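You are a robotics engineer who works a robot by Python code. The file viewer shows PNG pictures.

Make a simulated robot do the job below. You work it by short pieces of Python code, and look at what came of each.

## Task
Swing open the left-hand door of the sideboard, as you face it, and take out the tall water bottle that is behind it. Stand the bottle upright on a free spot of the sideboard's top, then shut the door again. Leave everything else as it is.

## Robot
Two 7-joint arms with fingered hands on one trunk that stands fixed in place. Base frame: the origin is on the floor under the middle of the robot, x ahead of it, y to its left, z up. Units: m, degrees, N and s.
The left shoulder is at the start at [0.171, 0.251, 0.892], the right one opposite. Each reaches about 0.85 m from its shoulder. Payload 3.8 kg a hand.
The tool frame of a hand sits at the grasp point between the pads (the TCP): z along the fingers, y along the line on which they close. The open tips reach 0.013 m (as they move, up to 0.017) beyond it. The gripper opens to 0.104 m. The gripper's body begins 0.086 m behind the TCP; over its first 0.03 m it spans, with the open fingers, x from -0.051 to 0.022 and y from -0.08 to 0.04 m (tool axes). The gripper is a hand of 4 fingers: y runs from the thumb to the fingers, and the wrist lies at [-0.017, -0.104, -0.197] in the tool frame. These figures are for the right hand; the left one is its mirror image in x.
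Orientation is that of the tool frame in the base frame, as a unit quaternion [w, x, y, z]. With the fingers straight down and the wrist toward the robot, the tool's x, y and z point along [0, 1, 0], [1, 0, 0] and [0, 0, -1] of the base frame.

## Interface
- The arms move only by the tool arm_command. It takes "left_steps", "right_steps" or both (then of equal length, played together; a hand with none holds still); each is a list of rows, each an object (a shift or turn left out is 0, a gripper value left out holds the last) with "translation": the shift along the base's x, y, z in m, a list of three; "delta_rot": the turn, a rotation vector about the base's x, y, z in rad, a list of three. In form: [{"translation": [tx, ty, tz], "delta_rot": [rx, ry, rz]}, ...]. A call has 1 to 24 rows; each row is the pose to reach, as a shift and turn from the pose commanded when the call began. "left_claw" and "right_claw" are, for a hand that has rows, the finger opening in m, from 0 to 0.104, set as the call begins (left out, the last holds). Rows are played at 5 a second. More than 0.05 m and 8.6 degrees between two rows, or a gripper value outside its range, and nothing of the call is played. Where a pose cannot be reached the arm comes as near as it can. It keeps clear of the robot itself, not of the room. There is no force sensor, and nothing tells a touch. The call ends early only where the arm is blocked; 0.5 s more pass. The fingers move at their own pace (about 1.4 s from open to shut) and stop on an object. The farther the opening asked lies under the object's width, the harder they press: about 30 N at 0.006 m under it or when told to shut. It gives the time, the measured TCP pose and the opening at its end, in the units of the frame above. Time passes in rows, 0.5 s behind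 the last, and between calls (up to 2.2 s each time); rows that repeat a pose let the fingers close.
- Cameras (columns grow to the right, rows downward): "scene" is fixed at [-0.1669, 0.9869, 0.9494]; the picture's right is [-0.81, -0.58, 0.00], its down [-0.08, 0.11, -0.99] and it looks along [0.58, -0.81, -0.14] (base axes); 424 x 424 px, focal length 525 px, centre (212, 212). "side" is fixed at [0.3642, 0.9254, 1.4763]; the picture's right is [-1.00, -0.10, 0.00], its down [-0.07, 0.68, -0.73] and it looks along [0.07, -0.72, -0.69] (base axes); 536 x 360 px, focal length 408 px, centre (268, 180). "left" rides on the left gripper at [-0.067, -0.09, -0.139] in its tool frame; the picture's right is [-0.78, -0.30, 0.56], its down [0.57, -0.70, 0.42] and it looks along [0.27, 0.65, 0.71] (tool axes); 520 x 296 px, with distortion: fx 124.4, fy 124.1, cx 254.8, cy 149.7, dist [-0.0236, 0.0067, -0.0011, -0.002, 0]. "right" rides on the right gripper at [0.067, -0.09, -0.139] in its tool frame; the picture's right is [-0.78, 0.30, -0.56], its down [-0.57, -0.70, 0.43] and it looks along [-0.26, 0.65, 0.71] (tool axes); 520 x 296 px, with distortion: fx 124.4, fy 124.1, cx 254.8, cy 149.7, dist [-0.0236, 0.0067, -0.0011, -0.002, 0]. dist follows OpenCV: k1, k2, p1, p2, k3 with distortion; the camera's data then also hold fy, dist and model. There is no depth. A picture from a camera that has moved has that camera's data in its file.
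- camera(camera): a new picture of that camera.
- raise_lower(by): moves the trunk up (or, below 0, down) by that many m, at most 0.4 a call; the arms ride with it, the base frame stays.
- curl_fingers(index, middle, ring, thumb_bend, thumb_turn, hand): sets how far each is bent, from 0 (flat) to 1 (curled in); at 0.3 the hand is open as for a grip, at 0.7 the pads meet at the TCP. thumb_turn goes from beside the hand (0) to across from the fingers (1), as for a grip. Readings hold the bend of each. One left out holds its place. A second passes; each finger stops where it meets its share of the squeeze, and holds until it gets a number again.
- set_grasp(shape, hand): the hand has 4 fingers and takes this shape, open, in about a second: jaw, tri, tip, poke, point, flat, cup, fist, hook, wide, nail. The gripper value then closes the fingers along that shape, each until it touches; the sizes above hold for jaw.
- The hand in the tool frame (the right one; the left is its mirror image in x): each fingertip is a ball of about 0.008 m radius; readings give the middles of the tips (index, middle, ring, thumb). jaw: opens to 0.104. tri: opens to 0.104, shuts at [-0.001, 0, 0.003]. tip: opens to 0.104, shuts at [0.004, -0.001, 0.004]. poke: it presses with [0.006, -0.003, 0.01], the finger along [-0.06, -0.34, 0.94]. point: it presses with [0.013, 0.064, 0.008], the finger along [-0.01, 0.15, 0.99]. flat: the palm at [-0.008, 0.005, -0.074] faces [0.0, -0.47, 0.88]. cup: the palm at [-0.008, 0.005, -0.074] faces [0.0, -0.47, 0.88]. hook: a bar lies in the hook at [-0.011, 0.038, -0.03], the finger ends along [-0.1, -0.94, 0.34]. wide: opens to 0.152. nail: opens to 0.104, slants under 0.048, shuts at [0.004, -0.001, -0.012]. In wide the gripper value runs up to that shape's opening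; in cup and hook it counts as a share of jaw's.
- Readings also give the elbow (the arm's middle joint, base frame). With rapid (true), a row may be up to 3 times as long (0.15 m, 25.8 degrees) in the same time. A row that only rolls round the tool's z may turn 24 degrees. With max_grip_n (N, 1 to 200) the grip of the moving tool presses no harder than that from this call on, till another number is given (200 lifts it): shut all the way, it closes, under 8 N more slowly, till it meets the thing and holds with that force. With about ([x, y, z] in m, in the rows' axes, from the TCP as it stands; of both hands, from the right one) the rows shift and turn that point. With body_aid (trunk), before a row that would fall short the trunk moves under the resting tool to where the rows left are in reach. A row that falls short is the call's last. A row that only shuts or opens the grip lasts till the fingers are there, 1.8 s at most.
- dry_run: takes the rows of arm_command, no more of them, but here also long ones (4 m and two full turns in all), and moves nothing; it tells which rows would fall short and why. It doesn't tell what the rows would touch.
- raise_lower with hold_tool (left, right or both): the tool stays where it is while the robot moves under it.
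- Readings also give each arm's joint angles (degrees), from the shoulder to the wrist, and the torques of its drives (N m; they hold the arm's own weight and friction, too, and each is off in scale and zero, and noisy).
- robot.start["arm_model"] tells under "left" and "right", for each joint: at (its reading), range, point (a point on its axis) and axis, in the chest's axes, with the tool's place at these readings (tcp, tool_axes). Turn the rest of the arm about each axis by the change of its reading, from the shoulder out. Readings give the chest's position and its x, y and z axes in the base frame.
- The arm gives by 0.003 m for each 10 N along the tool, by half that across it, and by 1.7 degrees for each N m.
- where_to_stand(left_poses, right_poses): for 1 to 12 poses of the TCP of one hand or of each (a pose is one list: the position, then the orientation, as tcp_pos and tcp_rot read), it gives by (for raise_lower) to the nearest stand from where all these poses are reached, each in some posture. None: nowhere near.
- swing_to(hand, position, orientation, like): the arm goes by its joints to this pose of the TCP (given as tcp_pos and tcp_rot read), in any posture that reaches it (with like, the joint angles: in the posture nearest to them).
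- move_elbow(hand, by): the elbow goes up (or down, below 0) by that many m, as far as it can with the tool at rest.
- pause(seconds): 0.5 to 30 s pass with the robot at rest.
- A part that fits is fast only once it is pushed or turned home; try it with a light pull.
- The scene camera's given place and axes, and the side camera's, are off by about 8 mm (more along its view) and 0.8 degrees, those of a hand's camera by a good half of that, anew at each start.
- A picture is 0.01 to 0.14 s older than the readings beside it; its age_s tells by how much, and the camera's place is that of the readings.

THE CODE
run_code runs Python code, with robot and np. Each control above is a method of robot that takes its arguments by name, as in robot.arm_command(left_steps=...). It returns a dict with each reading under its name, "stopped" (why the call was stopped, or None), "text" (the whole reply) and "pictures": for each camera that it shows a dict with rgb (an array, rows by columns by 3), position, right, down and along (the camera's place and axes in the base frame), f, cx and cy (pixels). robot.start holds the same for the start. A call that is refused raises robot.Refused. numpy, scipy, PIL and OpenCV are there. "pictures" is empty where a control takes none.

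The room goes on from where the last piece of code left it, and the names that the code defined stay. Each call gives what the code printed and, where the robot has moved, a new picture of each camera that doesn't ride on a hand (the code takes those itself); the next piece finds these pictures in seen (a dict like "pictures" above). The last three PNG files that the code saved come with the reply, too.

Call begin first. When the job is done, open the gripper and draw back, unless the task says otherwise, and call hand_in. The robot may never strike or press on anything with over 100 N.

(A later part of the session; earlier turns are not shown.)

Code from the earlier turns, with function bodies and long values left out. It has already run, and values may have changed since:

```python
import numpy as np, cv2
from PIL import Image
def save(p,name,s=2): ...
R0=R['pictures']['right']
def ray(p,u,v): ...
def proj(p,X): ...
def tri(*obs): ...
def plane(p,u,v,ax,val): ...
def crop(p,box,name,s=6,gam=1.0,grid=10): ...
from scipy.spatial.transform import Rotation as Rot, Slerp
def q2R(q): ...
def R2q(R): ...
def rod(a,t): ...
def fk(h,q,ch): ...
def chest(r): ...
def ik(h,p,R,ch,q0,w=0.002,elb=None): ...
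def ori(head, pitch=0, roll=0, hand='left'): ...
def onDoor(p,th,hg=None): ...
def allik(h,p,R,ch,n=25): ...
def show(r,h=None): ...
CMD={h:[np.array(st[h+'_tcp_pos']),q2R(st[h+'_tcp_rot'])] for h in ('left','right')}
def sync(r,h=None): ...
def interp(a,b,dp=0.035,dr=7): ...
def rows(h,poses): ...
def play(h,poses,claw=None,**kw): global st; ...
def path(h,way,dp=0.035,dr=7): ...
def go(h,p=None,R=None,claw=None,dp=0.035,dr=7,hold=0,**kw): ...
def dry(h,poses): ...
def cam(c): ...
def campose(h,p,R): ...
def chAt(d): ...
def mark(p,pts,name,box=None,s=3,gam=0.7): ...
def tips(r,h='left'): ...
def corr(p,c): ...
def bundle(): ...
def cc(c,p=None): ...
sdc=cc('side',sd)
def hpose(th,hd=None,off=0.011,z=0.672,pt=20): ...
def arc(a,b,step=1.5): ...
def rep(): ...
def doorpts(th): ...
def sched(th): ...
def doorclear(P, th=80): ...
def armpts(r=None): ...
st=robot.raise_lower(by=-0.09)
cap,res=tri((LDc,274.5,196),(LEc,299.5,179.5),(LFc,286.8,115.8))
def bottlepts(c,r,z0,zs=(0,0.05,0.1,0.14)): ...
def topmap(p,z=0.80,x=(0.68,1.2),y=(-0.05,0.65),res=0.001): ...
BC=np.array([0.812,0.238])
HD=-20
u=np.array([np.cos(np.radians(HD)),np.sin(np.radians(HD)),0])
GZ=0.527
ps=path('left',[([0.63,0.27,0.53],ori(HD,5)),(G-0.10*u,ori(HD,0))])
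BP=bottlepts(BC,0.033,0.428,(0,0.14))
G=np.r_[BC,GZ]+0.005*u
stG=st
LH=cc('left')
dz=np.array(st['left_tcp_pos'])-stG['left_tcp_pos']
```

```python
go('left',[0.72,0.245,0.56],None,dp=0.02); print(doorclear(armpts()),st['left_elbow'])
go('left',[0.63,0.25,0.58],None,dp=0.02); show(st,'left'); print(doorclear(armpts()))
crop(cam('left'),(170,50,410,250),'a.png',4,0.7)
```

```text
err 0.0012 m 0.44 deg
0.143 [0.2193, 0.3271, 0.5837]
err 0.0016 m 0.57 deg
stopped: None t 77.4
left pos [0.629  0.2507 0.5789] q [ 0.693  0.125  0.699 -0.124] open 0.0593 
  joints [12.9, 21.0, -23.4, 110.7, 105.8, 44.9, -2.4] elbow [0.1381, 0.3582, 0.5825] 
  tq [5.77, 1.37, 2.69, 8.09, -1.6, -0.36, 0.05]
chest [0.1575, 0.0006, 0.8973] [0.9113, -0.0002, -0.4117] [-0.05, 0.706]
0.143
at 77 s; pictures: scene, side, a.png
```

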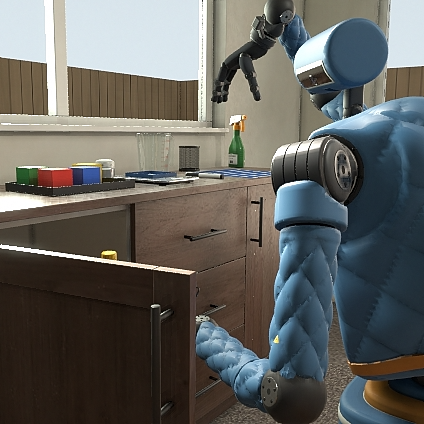

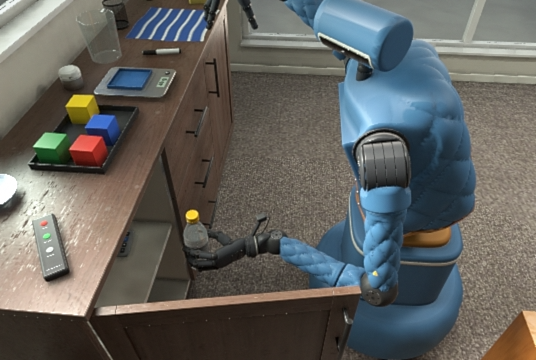

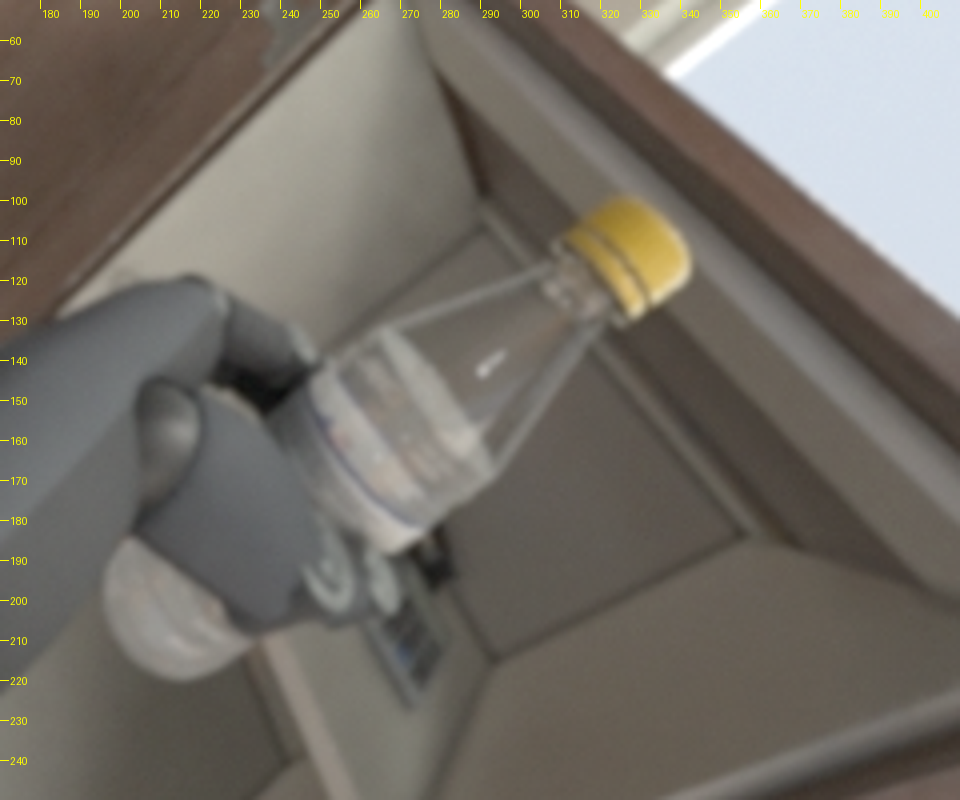

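```python
Rb=CMD['left'][1].copy()
st=robot.raise_lower(by=0.18); show(st,'left'); print(doorclear(armpts())); sync(st)
ps=path('left',[([0.635,0.27,0.95],Rb)],0.025); dry('left',ps+path('left',[([0.82,0.318,0.90],Rb)])[-1:])
play('left',ps); show(st,'left'); print(doorclear(armpts()), st['left_fingertips'])
LI=cc('left'); SI=cc('side'); CI=cc('scene'); RI=cc('right'); stI=st
crop(LI,(170,50,410,250),'a.png',4,0.7); crop(CI,(40,70,200,230),'b.png',7,0.8); crop(SI,(90,90,230,230),'c.png',7,0.8)
```

```text
stopped: None t 80.1
left pos [0.63   0.2512 0.7578] q [ 0.694  0.123  0.698 -0.126] open 0.0589 
  joints [10.3, 9.3, -14.5, 97.1, 105.2, 32.3, -7.4] elbow [0.1154, 0.2943, 0.7559] 
  tq [7.91, 0.8, 1.22, 9.02, -1.05, -0.3, -0.03]
chest [0.0774, 0.001, 1.0763] [0.9801, 0.0, -0.1984] [-0.23, 0.526]
0.198
every row is in reach
left fingertips at the last pose, as now bent (base frame): [[0.839, 0.353, 0.911], [0.836, 0.352, 0.89], [0.833, 0.354, 0.868], [0.812, 0.287, 0.9]]
err 0.0016 m 0.36 deg
stopped: None t 82.2
left pos [0.6338 0.2698 0.9511] q [ 0.697  0.124  0.696 -0.12 ] open 0.0581 
  joints [23.0, 21.4, -17.0, 123.1, 145.9, 57.0, -43.1] elbow [0.1799, 0.3595, 0.7845] 
  tq [10.0, 2.05, 4.19, 7.34, -1.37, -1.75, 0.13]
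chest [0.0757, 0.0001, 1.0803] [0.9806, -0.0001, -0.196] [-0.23, 0.526]
0.121 [[-0.0106, 0.0403, 0.006], [0.0106, 0.0385, 0.0041], [0.0331, 0.0396, -0.0002], [-0.0004, -0.0303, 0.0027]]
at 82 s; pictures: scene, side, a.png, b.png, c.png
```

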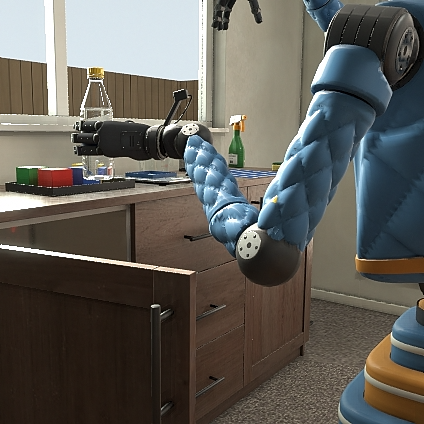

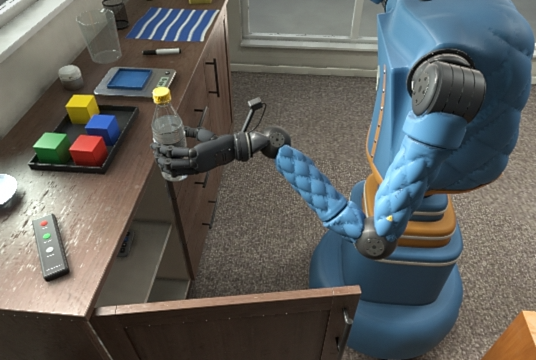

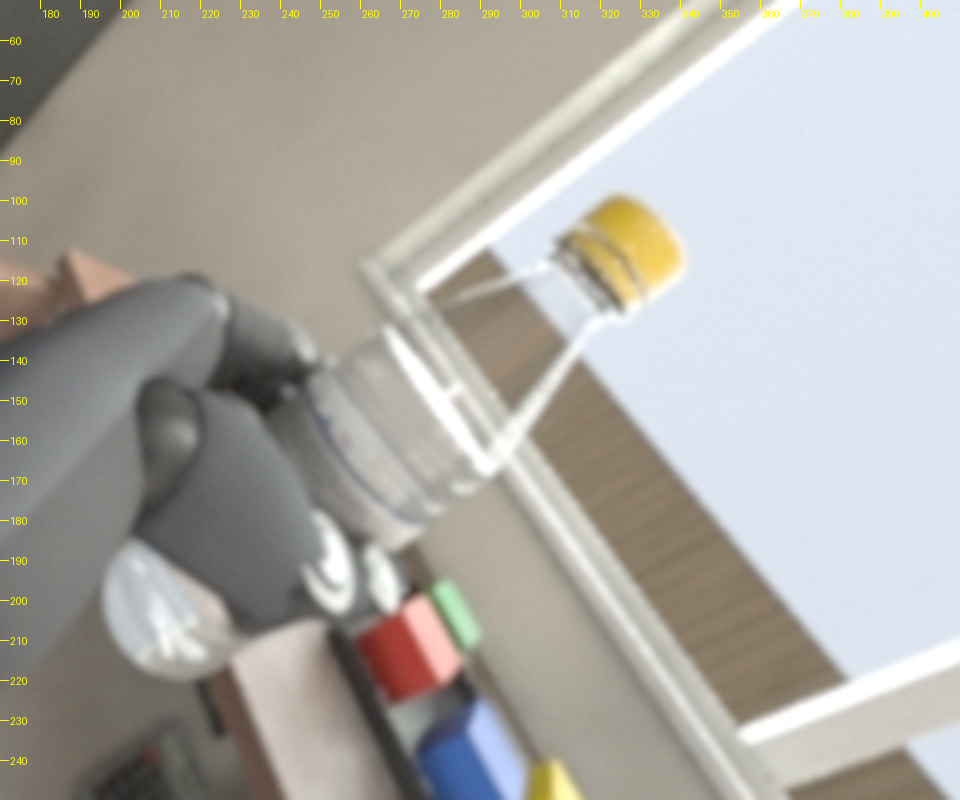

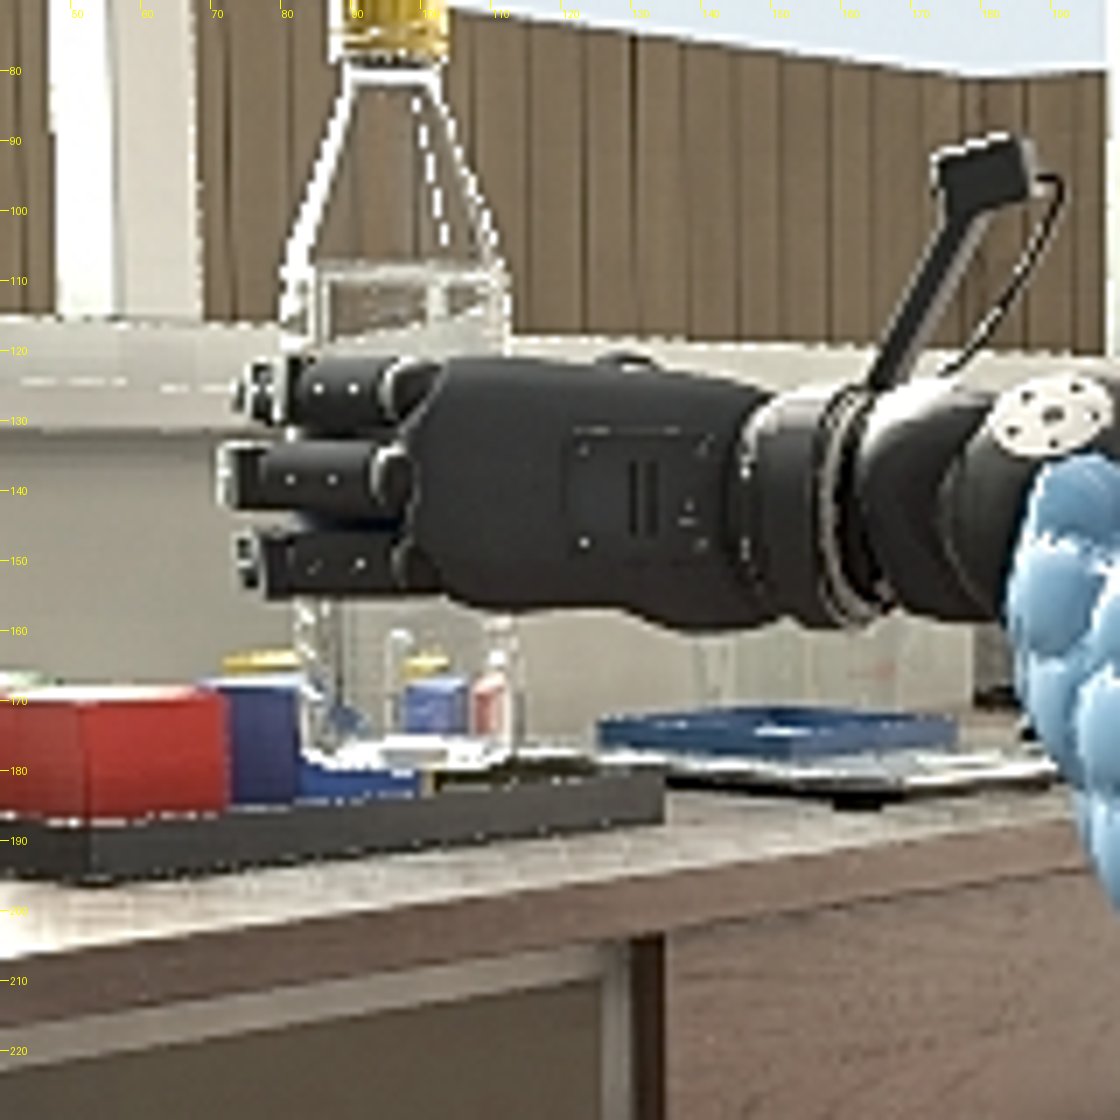

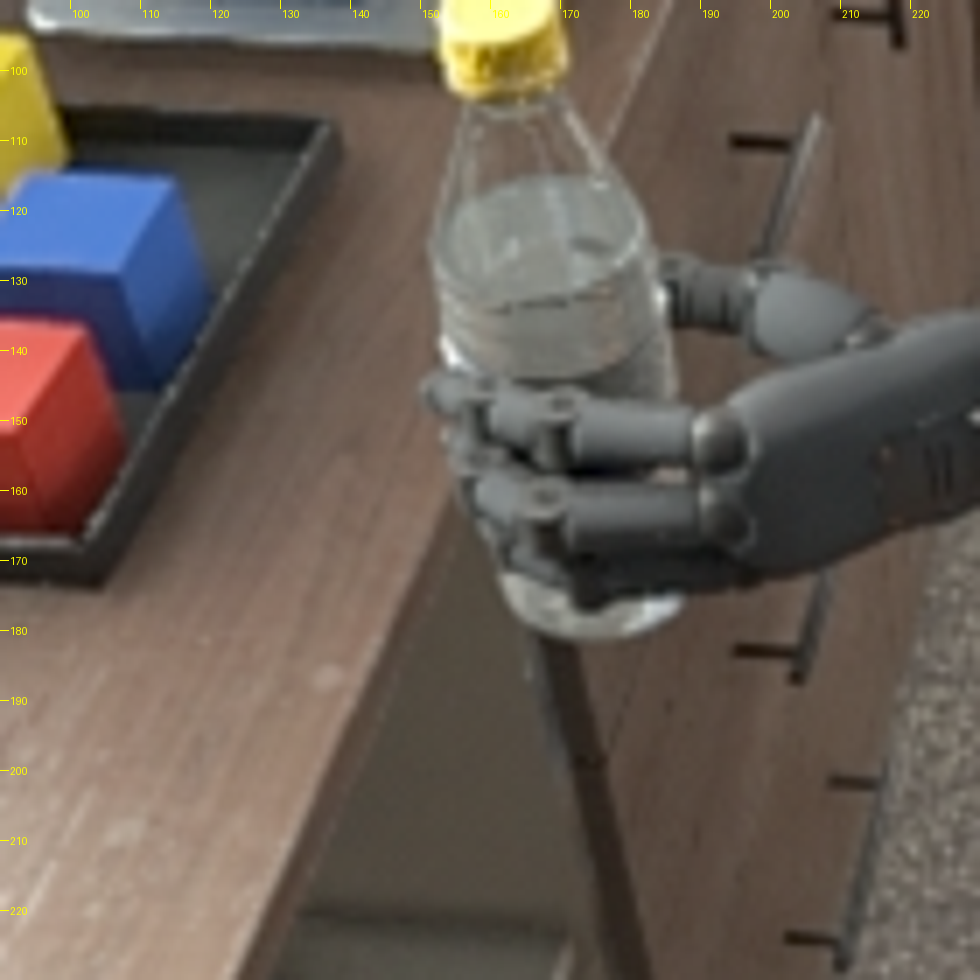

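```python
cp,res=tri((LI,326,113.5),(CI,95.6,73),(SI,161.8,96)); print('cap',cp,res)
def cyl(c,a,r,hs): 
    a=a/np.linalg.norm(a); e1=np.cross(a,[1,0,0]);e1/=np.linalg.norm(e1);e2=np.cross(a,e1)
    return [c+h*a+r*(np.cos(t)*e1+np.sin(t)*e2) for h in hs for t in np.linspace(0,2*np.pi,20,endpoint=False)]
sh_,res=tri((LI,278.5,150),(CI,96.3,108.5),(SI,167,125.5)); print('shoulder',sh_,res)
bs,res=tri((CI,98.3,179),(SI,174.3,170.5)); print('base',bs,res)
ax=(cp-bs)/np.linalg.norm(cp-bs); print(ax,np.linalg.norm(cp-bs),np.degrees(np.arccos(ax[2])), st['left_tcp_pos'])
P_=cyl(bs,ax,0.031,(0.0,0.135))
mark(LI,P_,'a.png',(170,80,370,240),5,0.7); mark(CI,P_,'b.png',(60,60,140,200),8,1); mark(SI,P_,'c.png',(130,80,220,195),9,0.8)
```

```text
cap [0.6244 0.2795 1.0633] [0.0027, 0.0026, 0.0018]
shoulder [0.6277 0.2779 0.9949] [0.0019, 0.0019, 0.0018]
base [0.6417 0.262  0.8548] [0.0007, 0.0007]
[-0.0824  0.0834  0.9931] 0.2099471123878582 6.731061842103663 [0.6338, 0.2698, 0.9511]
at 82 s; pictures: a.png, b.png, c.png
```

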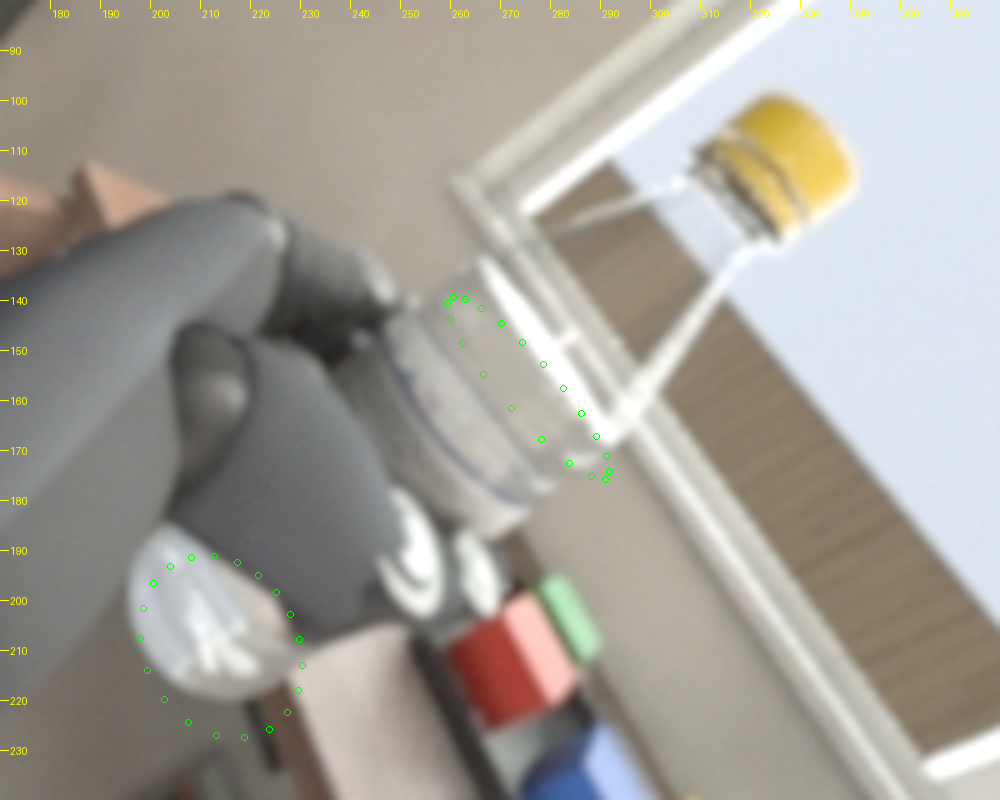

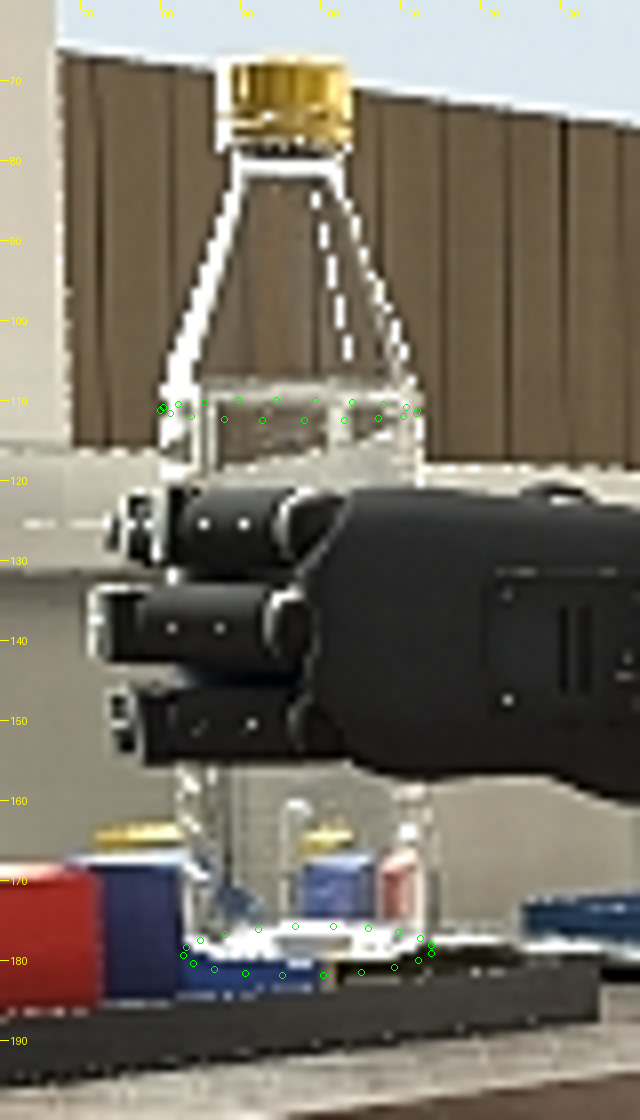

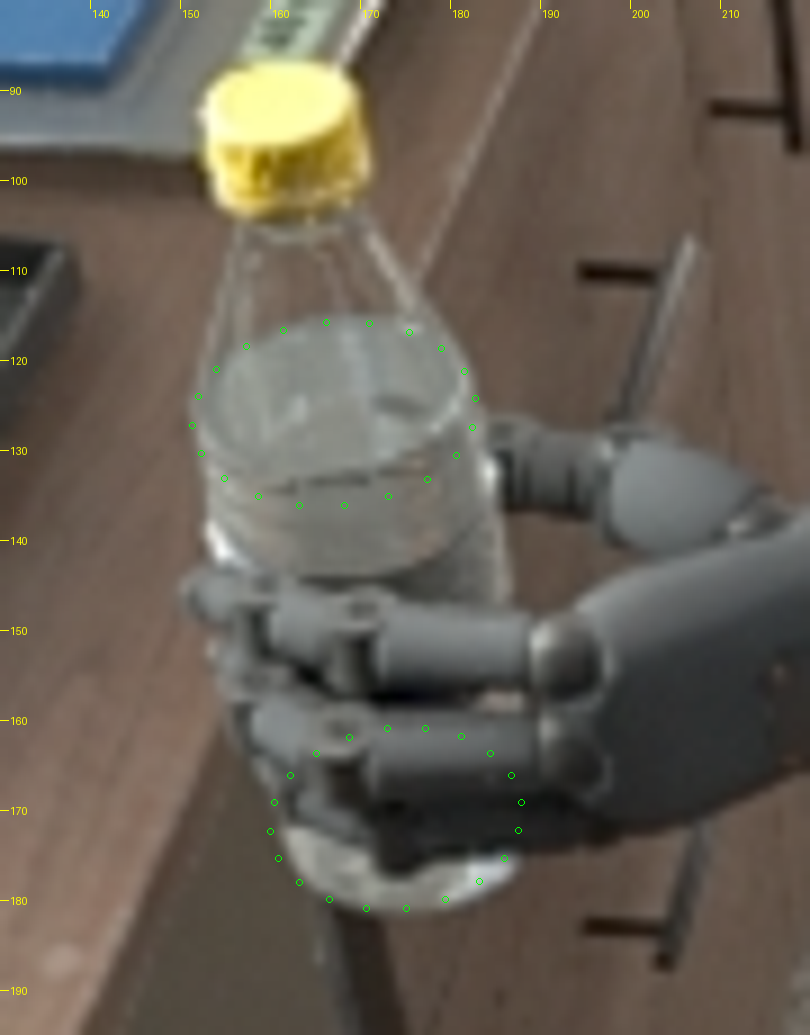

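```python
a=np.array([-0.055,0.05,1]);a/=np.linalg.norm(a); v=np.cross(a,[0,0,1]); Rp=Rot.from_rotvec(v/np.linalg.norm(v)*np.arccos(a[2])).as_matrix()@Rb
PL=np.array([0.818,0.320,0.918])
ps=path('left',[([0.72,0.30,0.945],Rp),(PL+[0,0,0.02],Rp),(PL,Rp)],0.02); dry('left',ps)
play('left',ps); show(st,'left'); print(st['left_fingertips'])
LI=cc('left'); SI=cc('side'); CI=cc('scene'); RI=cc('right')
P_=cyl(np.r_[PL[:2],0.80],np.array([0,0,1.]),0.031,(0.0,))+[np.r_[PL[:2],z] for z in (0.82,0.9,1.0,1.03)]
mark(LI,P_,'a.png',(150,70,390,270),4,0.7); mark(CI,P_,'b.png',(0,80,110,215),8,1); mark(SI,P_,'c.png',(20,90,170,240),7,0.8)
```

```text
every row is in reach
left fingertips at the last pose, as now bent (base frame): [[0.837, 0.354, 0.929], [0.834, 0.354, 0.908], [0.829, 0.358, 0.887], [0.81, 0.29, 0.917]]
err 0.0017 m 0.54 deg
stopped: None t 85.1
left pos [0.8178 0.3183 0.9183] q [ 0.676  0.139  0.716 -0.106] open 0.0581 
  joints [49.1, 17.8, -18.2, 75.4, 146.2, 35.1, -38.2] elbow [0.3025, 0.3384, 0.85] 
  tq [16.43, 2.75, 3.59, 8.09, -0.88, -1.3, 0.03]
chest [0.0781, 0.0006, 1.0785] [0.9805, -0.0001, -0.1967] [-0.23, 0.526]
[[-0.0106, 0.0403, 0.006], [0.0106, 0.0385, 0.0041], [0.0331, 0.0396, -0.0002], [-0.0001, -0.0306, 0.0035]]
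at 85 s; pictures: scene, side, a.png, b.png, c.png
```

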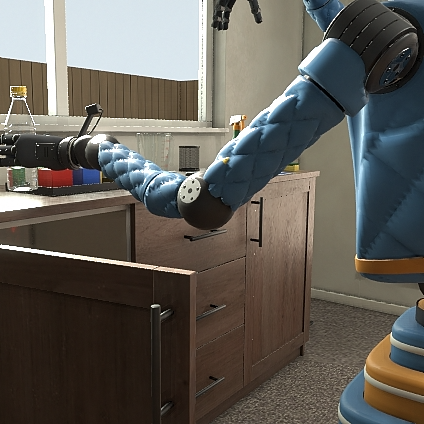

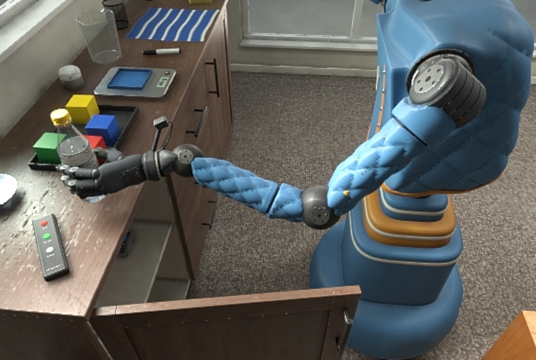

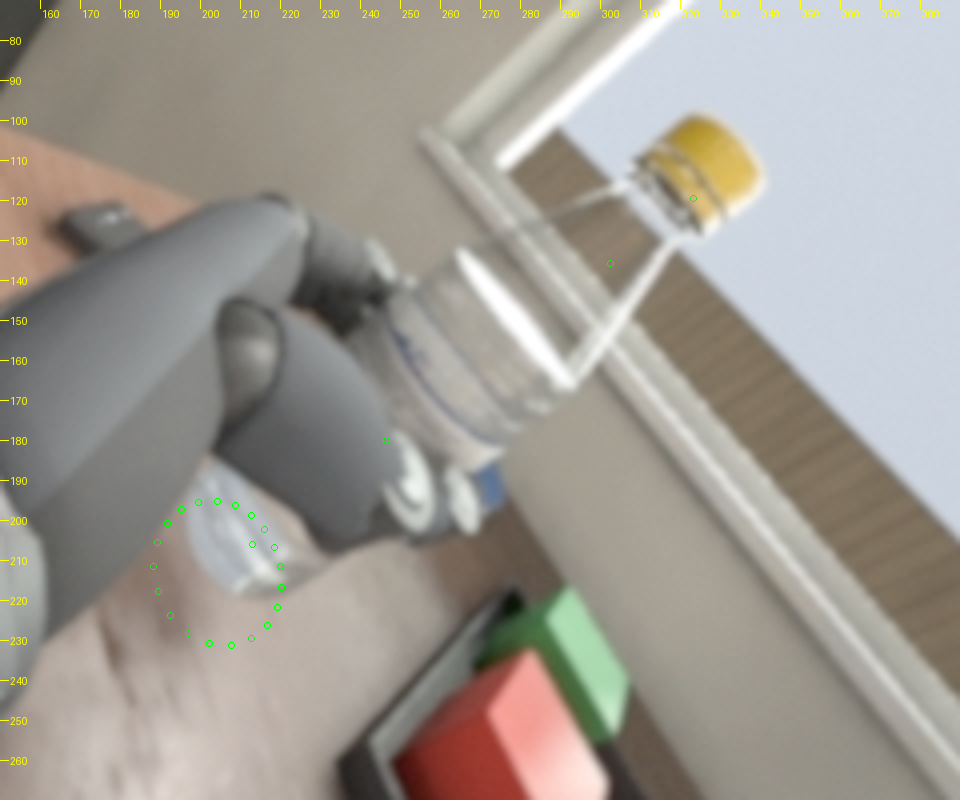

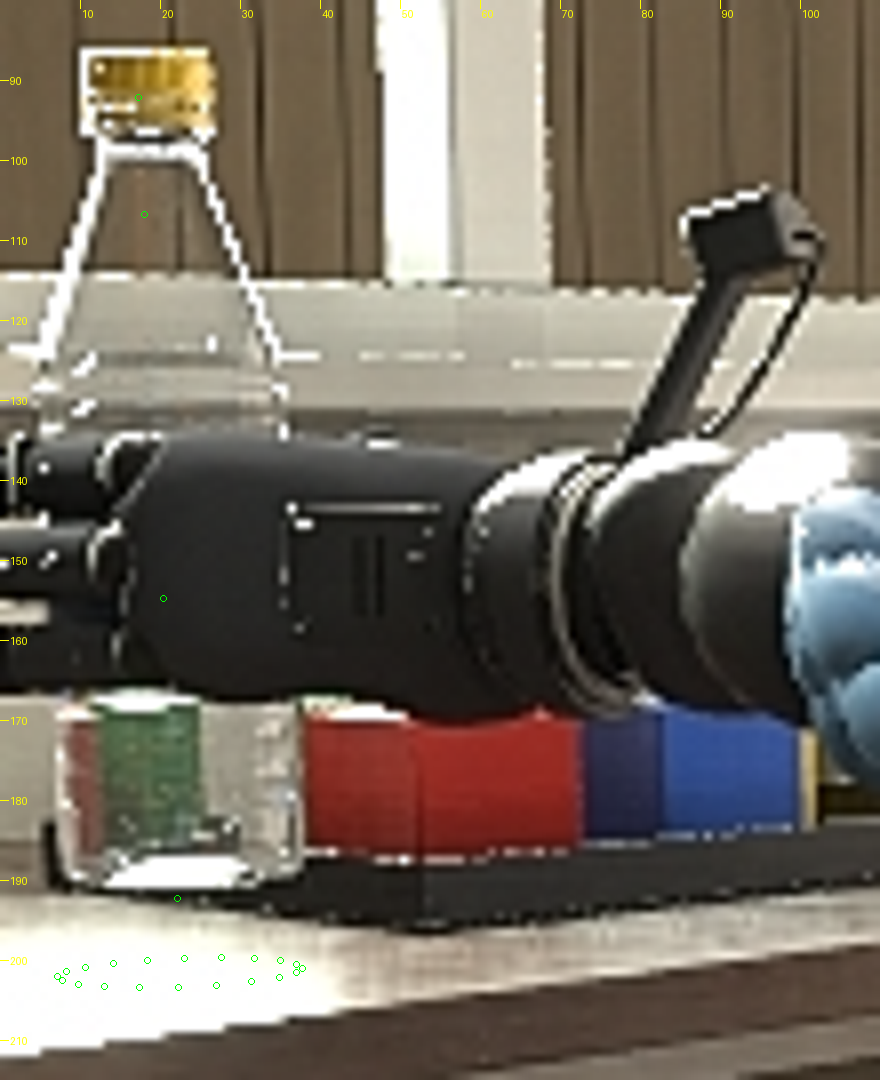

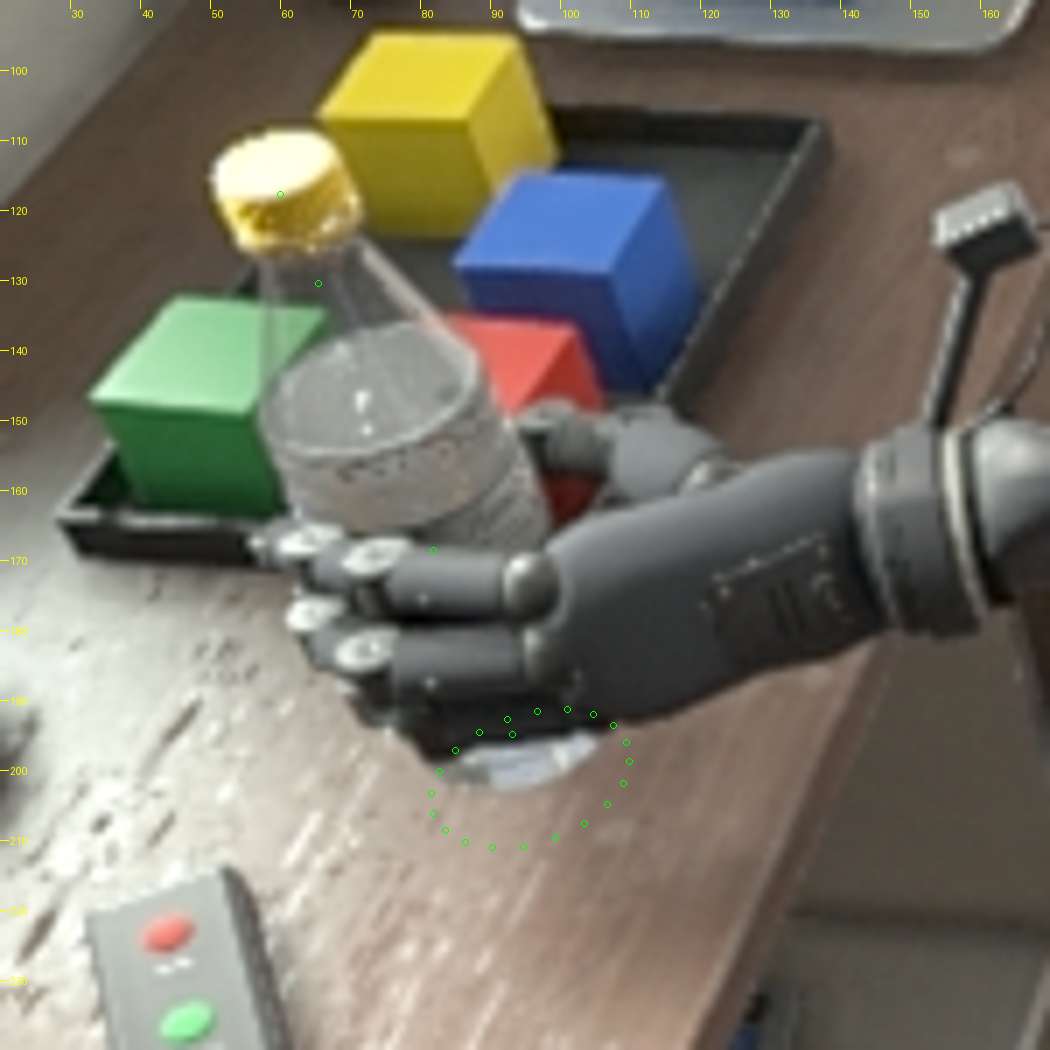

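```python
base=None
for z in (0.908,0.903,0.900,0.897,0.894,0.891):
    go('left',np.r_[PL[:2],z],Rp,dp=0.005)
    tq=np.array(st['left_joint torques']); print(z,st['left_tcp_pos'],tq,st['left_opening'])
    if base is None: base=tq
    elif base[0]-tq[0]>2.5 and base[3]-tq[3]>1.5: print('touch'); break
LI=cc('left'); SI=cc('side'); CI=cc('scene')
mark(LI,P_,'a.png',(150,70,390,270),4,0.7); mark(CI,P_,'b.png',(0,80,110,215),8,1)
```

```text
err 0.0012 m 0.45 deg
0.908 [0.8177, 0.3199, 0.9068] [16.72  2.07  3.35  8.29 -0.88 -1.2   0.05] 0.0586
err 0.0008 m 0.39 deg
0.903 [0.8176, 0.3196, 0.9036] [16.58  1.53  3.5   8.36 -0.95 -1.17 -0.01] 0.0586
err 0.0010 m 0.49 deg
0.9 [0.817, 0.3198, 0.8998] [17.07  2.45  3.59  8.21 -0.9  -1.21  0.03] 0.0584
err 0.0011 m 0.49 deg
0.897 [0.8185, 0.3191, 0.8973] [16.8   1.94  3.25  7.96 -0.96 -1.23  0.11] 0.0589
err 0.0018 m 0.49 deg
0.894 [0.8187, 0.3183, 0.8942] [17.47  1.47  3.78  7.76 -1.03 -1.4   0.09] 0.0585
err 0.0015 m 0.49 deg
0.891 [0.8166, 0.3196, 0.8913] [16.73  1.78  3.53  7.72 -0.81 -1.26  0.  ] 0.0588
at 90 s; pictures: scene, side, a.png, b.png
```

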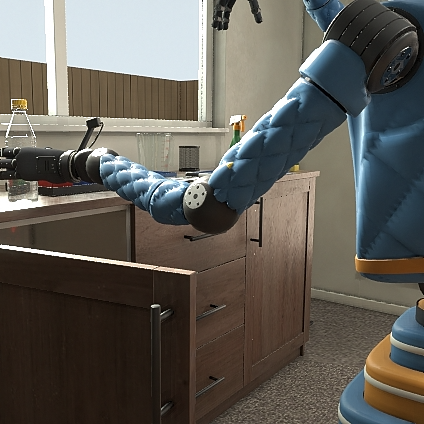

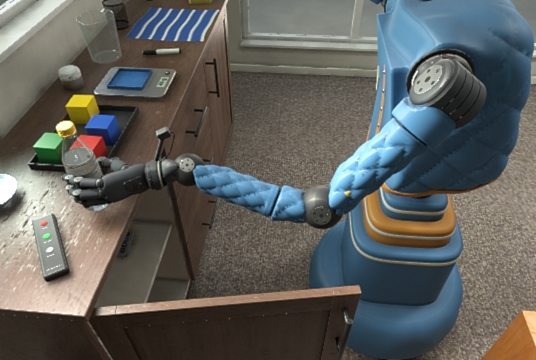

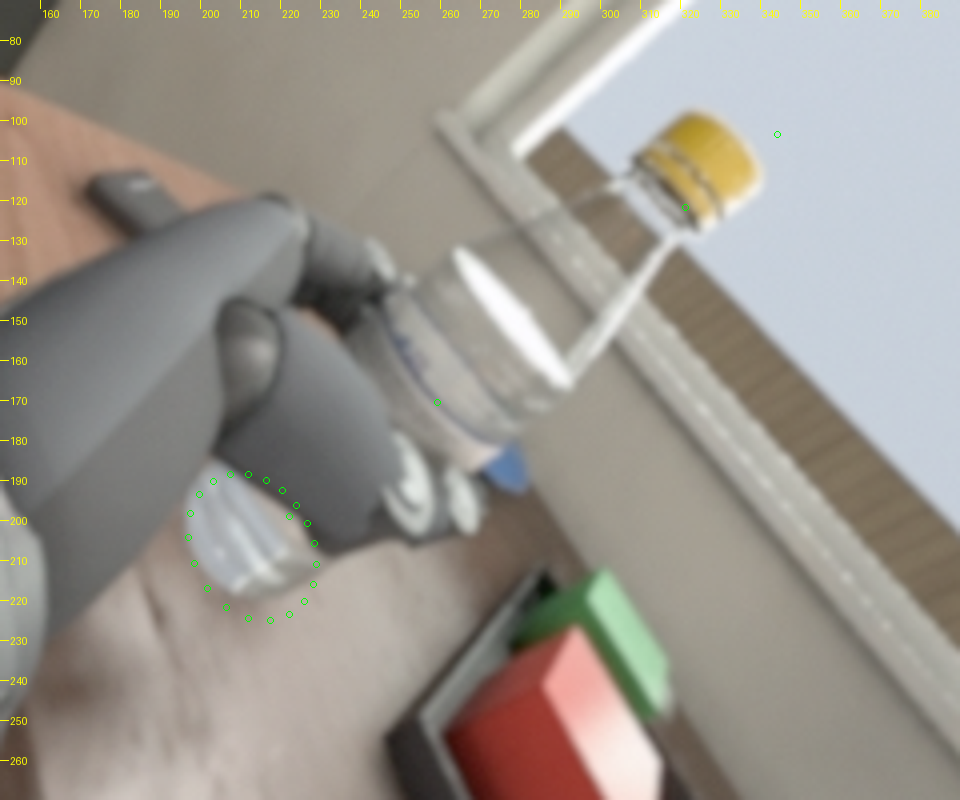

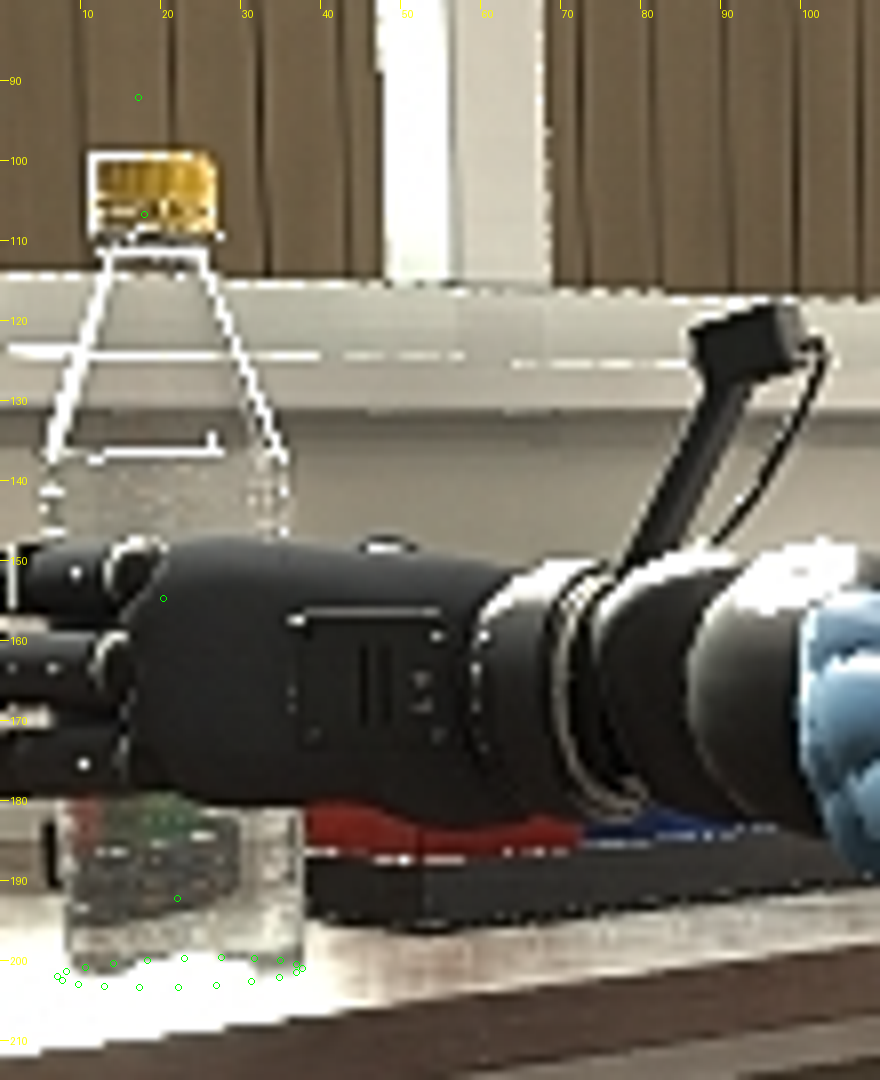

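```python
base=np.array([16.9,1.9,3.5,8.0,-0.93,-1.25,0.05])
for z in (0.889,0.887,0.885,0.883,0.881):
    go('left',np.r_[PL[:2],z],Rp,dp=0.005)
    tq=np.array(st['left_joint torques']); print(z,st['left_tcp_pos'],tq,st['left_opening'])
    if base[0]-tq[0]>2.2 and base[3]-tq[3]>1.4: print('touch'); break
LI=cc('left'); CI=cc('scene')
mark(LI,P_,'a.png',(150,70,390,270),4,0.7); mark(CI,P_,'b.png',(0,80,110,215),8,1)
```

```text
err 0.0023 m 0.61 deg
0.889 [0.8167, 0.3197, 0.8909] [14.68  1.76  2.5   6.2  -0.63 -0.85  0.  ] 0.0583
touch
at 90 s; pictures: scene, side, a.png, b.png
```

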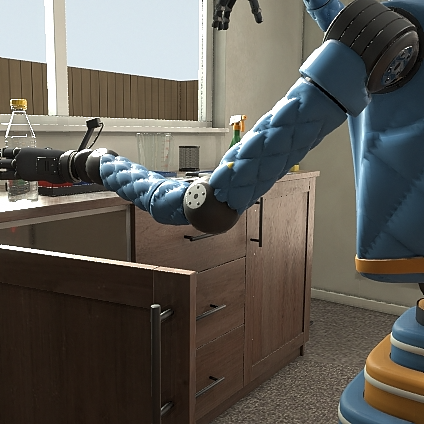

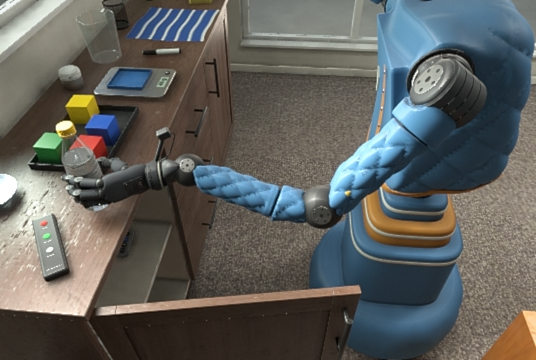

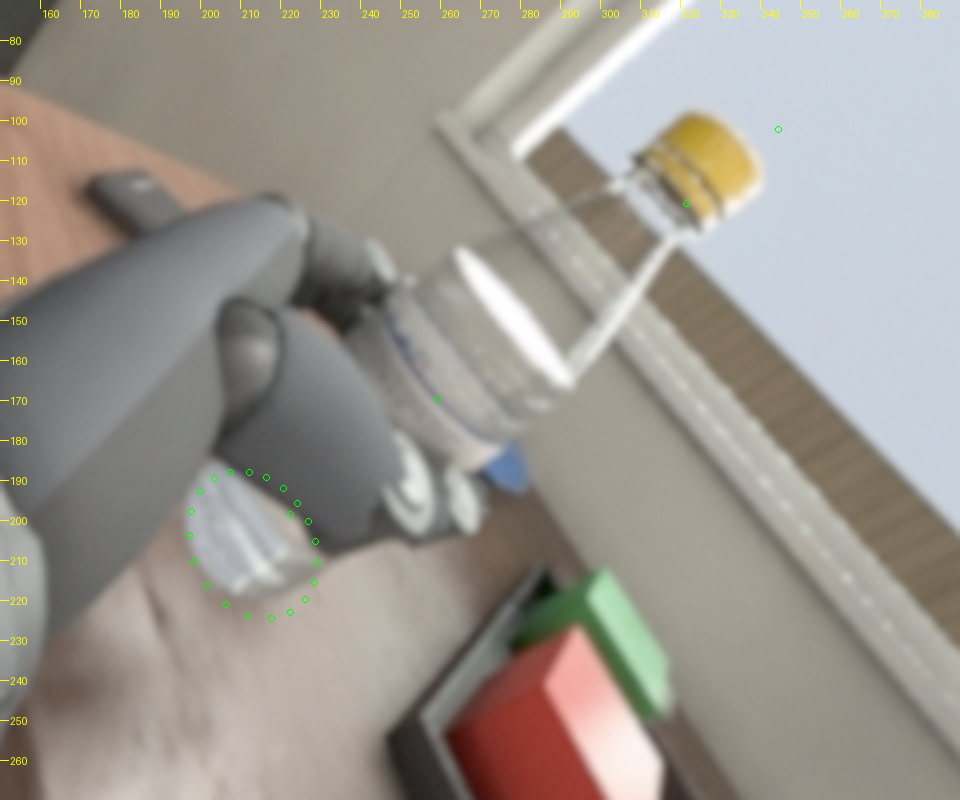

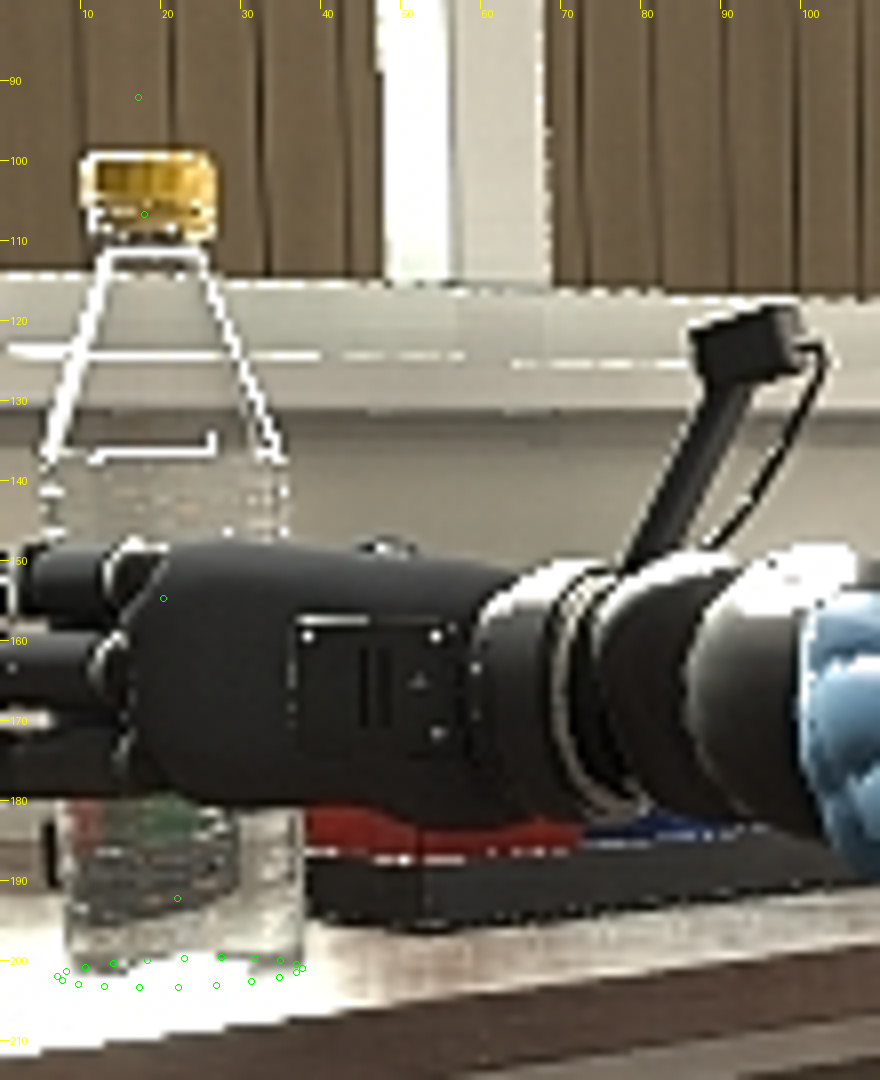

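```python
go('left',claw=0.072,hold=3); print(st['left_fingertips'])
go('left',claw=0.104,hold=4); print(st['left_fingertips'])
crop(cam('left'),(150,70,390,270),'a.png',4,0.7)
p=CMD['left'][0]
play('left',path('left',[(p-0.03*u+[0,0,0.003],None)],0.008)); 
play('left',path('left',[(p-0.17*u+[0,0,0.015],None)],0.02)); show(st,'left')
crop(cam('left'),(180,70,420,270),'b.png',4,0.7); crop(cam('side'),(0,80,170,290),'c.png',5,0.8)
```

```text
err 0.0012 m 0.38 deg
[[-0.0108, 0.0446, 0.0041], [0.0112, 0.0442, 0.0042], [0.0331, 0.0435, -0.0001], [0.0, -0.0447, 0.0032]]
err 0.0013 m 0.38 deg
[[-0.012, 0.0594, 0.0036], [0.011, 0.0595, 0.0034], [0.0354, 0.0598, 0.0], [0.0001, -0.0603, 0.0013]]
err 0.0022 m 0.45 deg
err 0.0015 m 0.45 deg
stopped: None t 98.4
left pos [0.658  0.3779 0.9055] q [ 0.675  0.139  0.717 -0.106] open 0.0971 
  joints [19.2, 34.4, -8.4, 112.1, 155.3, 43.2, -37.9] elbow [0.159, 0.4317, 0.817] 
  tq [7.6, 5.58, 4.85, 5.37, -0.82, -0.96, -0.02]
chest [0.0767, 0.001, 1.0795] [0.9806, -0.0002, -0.1959] [-0.23, 0.526]
at 100 s; pictures: scene, side, a.png, b.png, c.png
```

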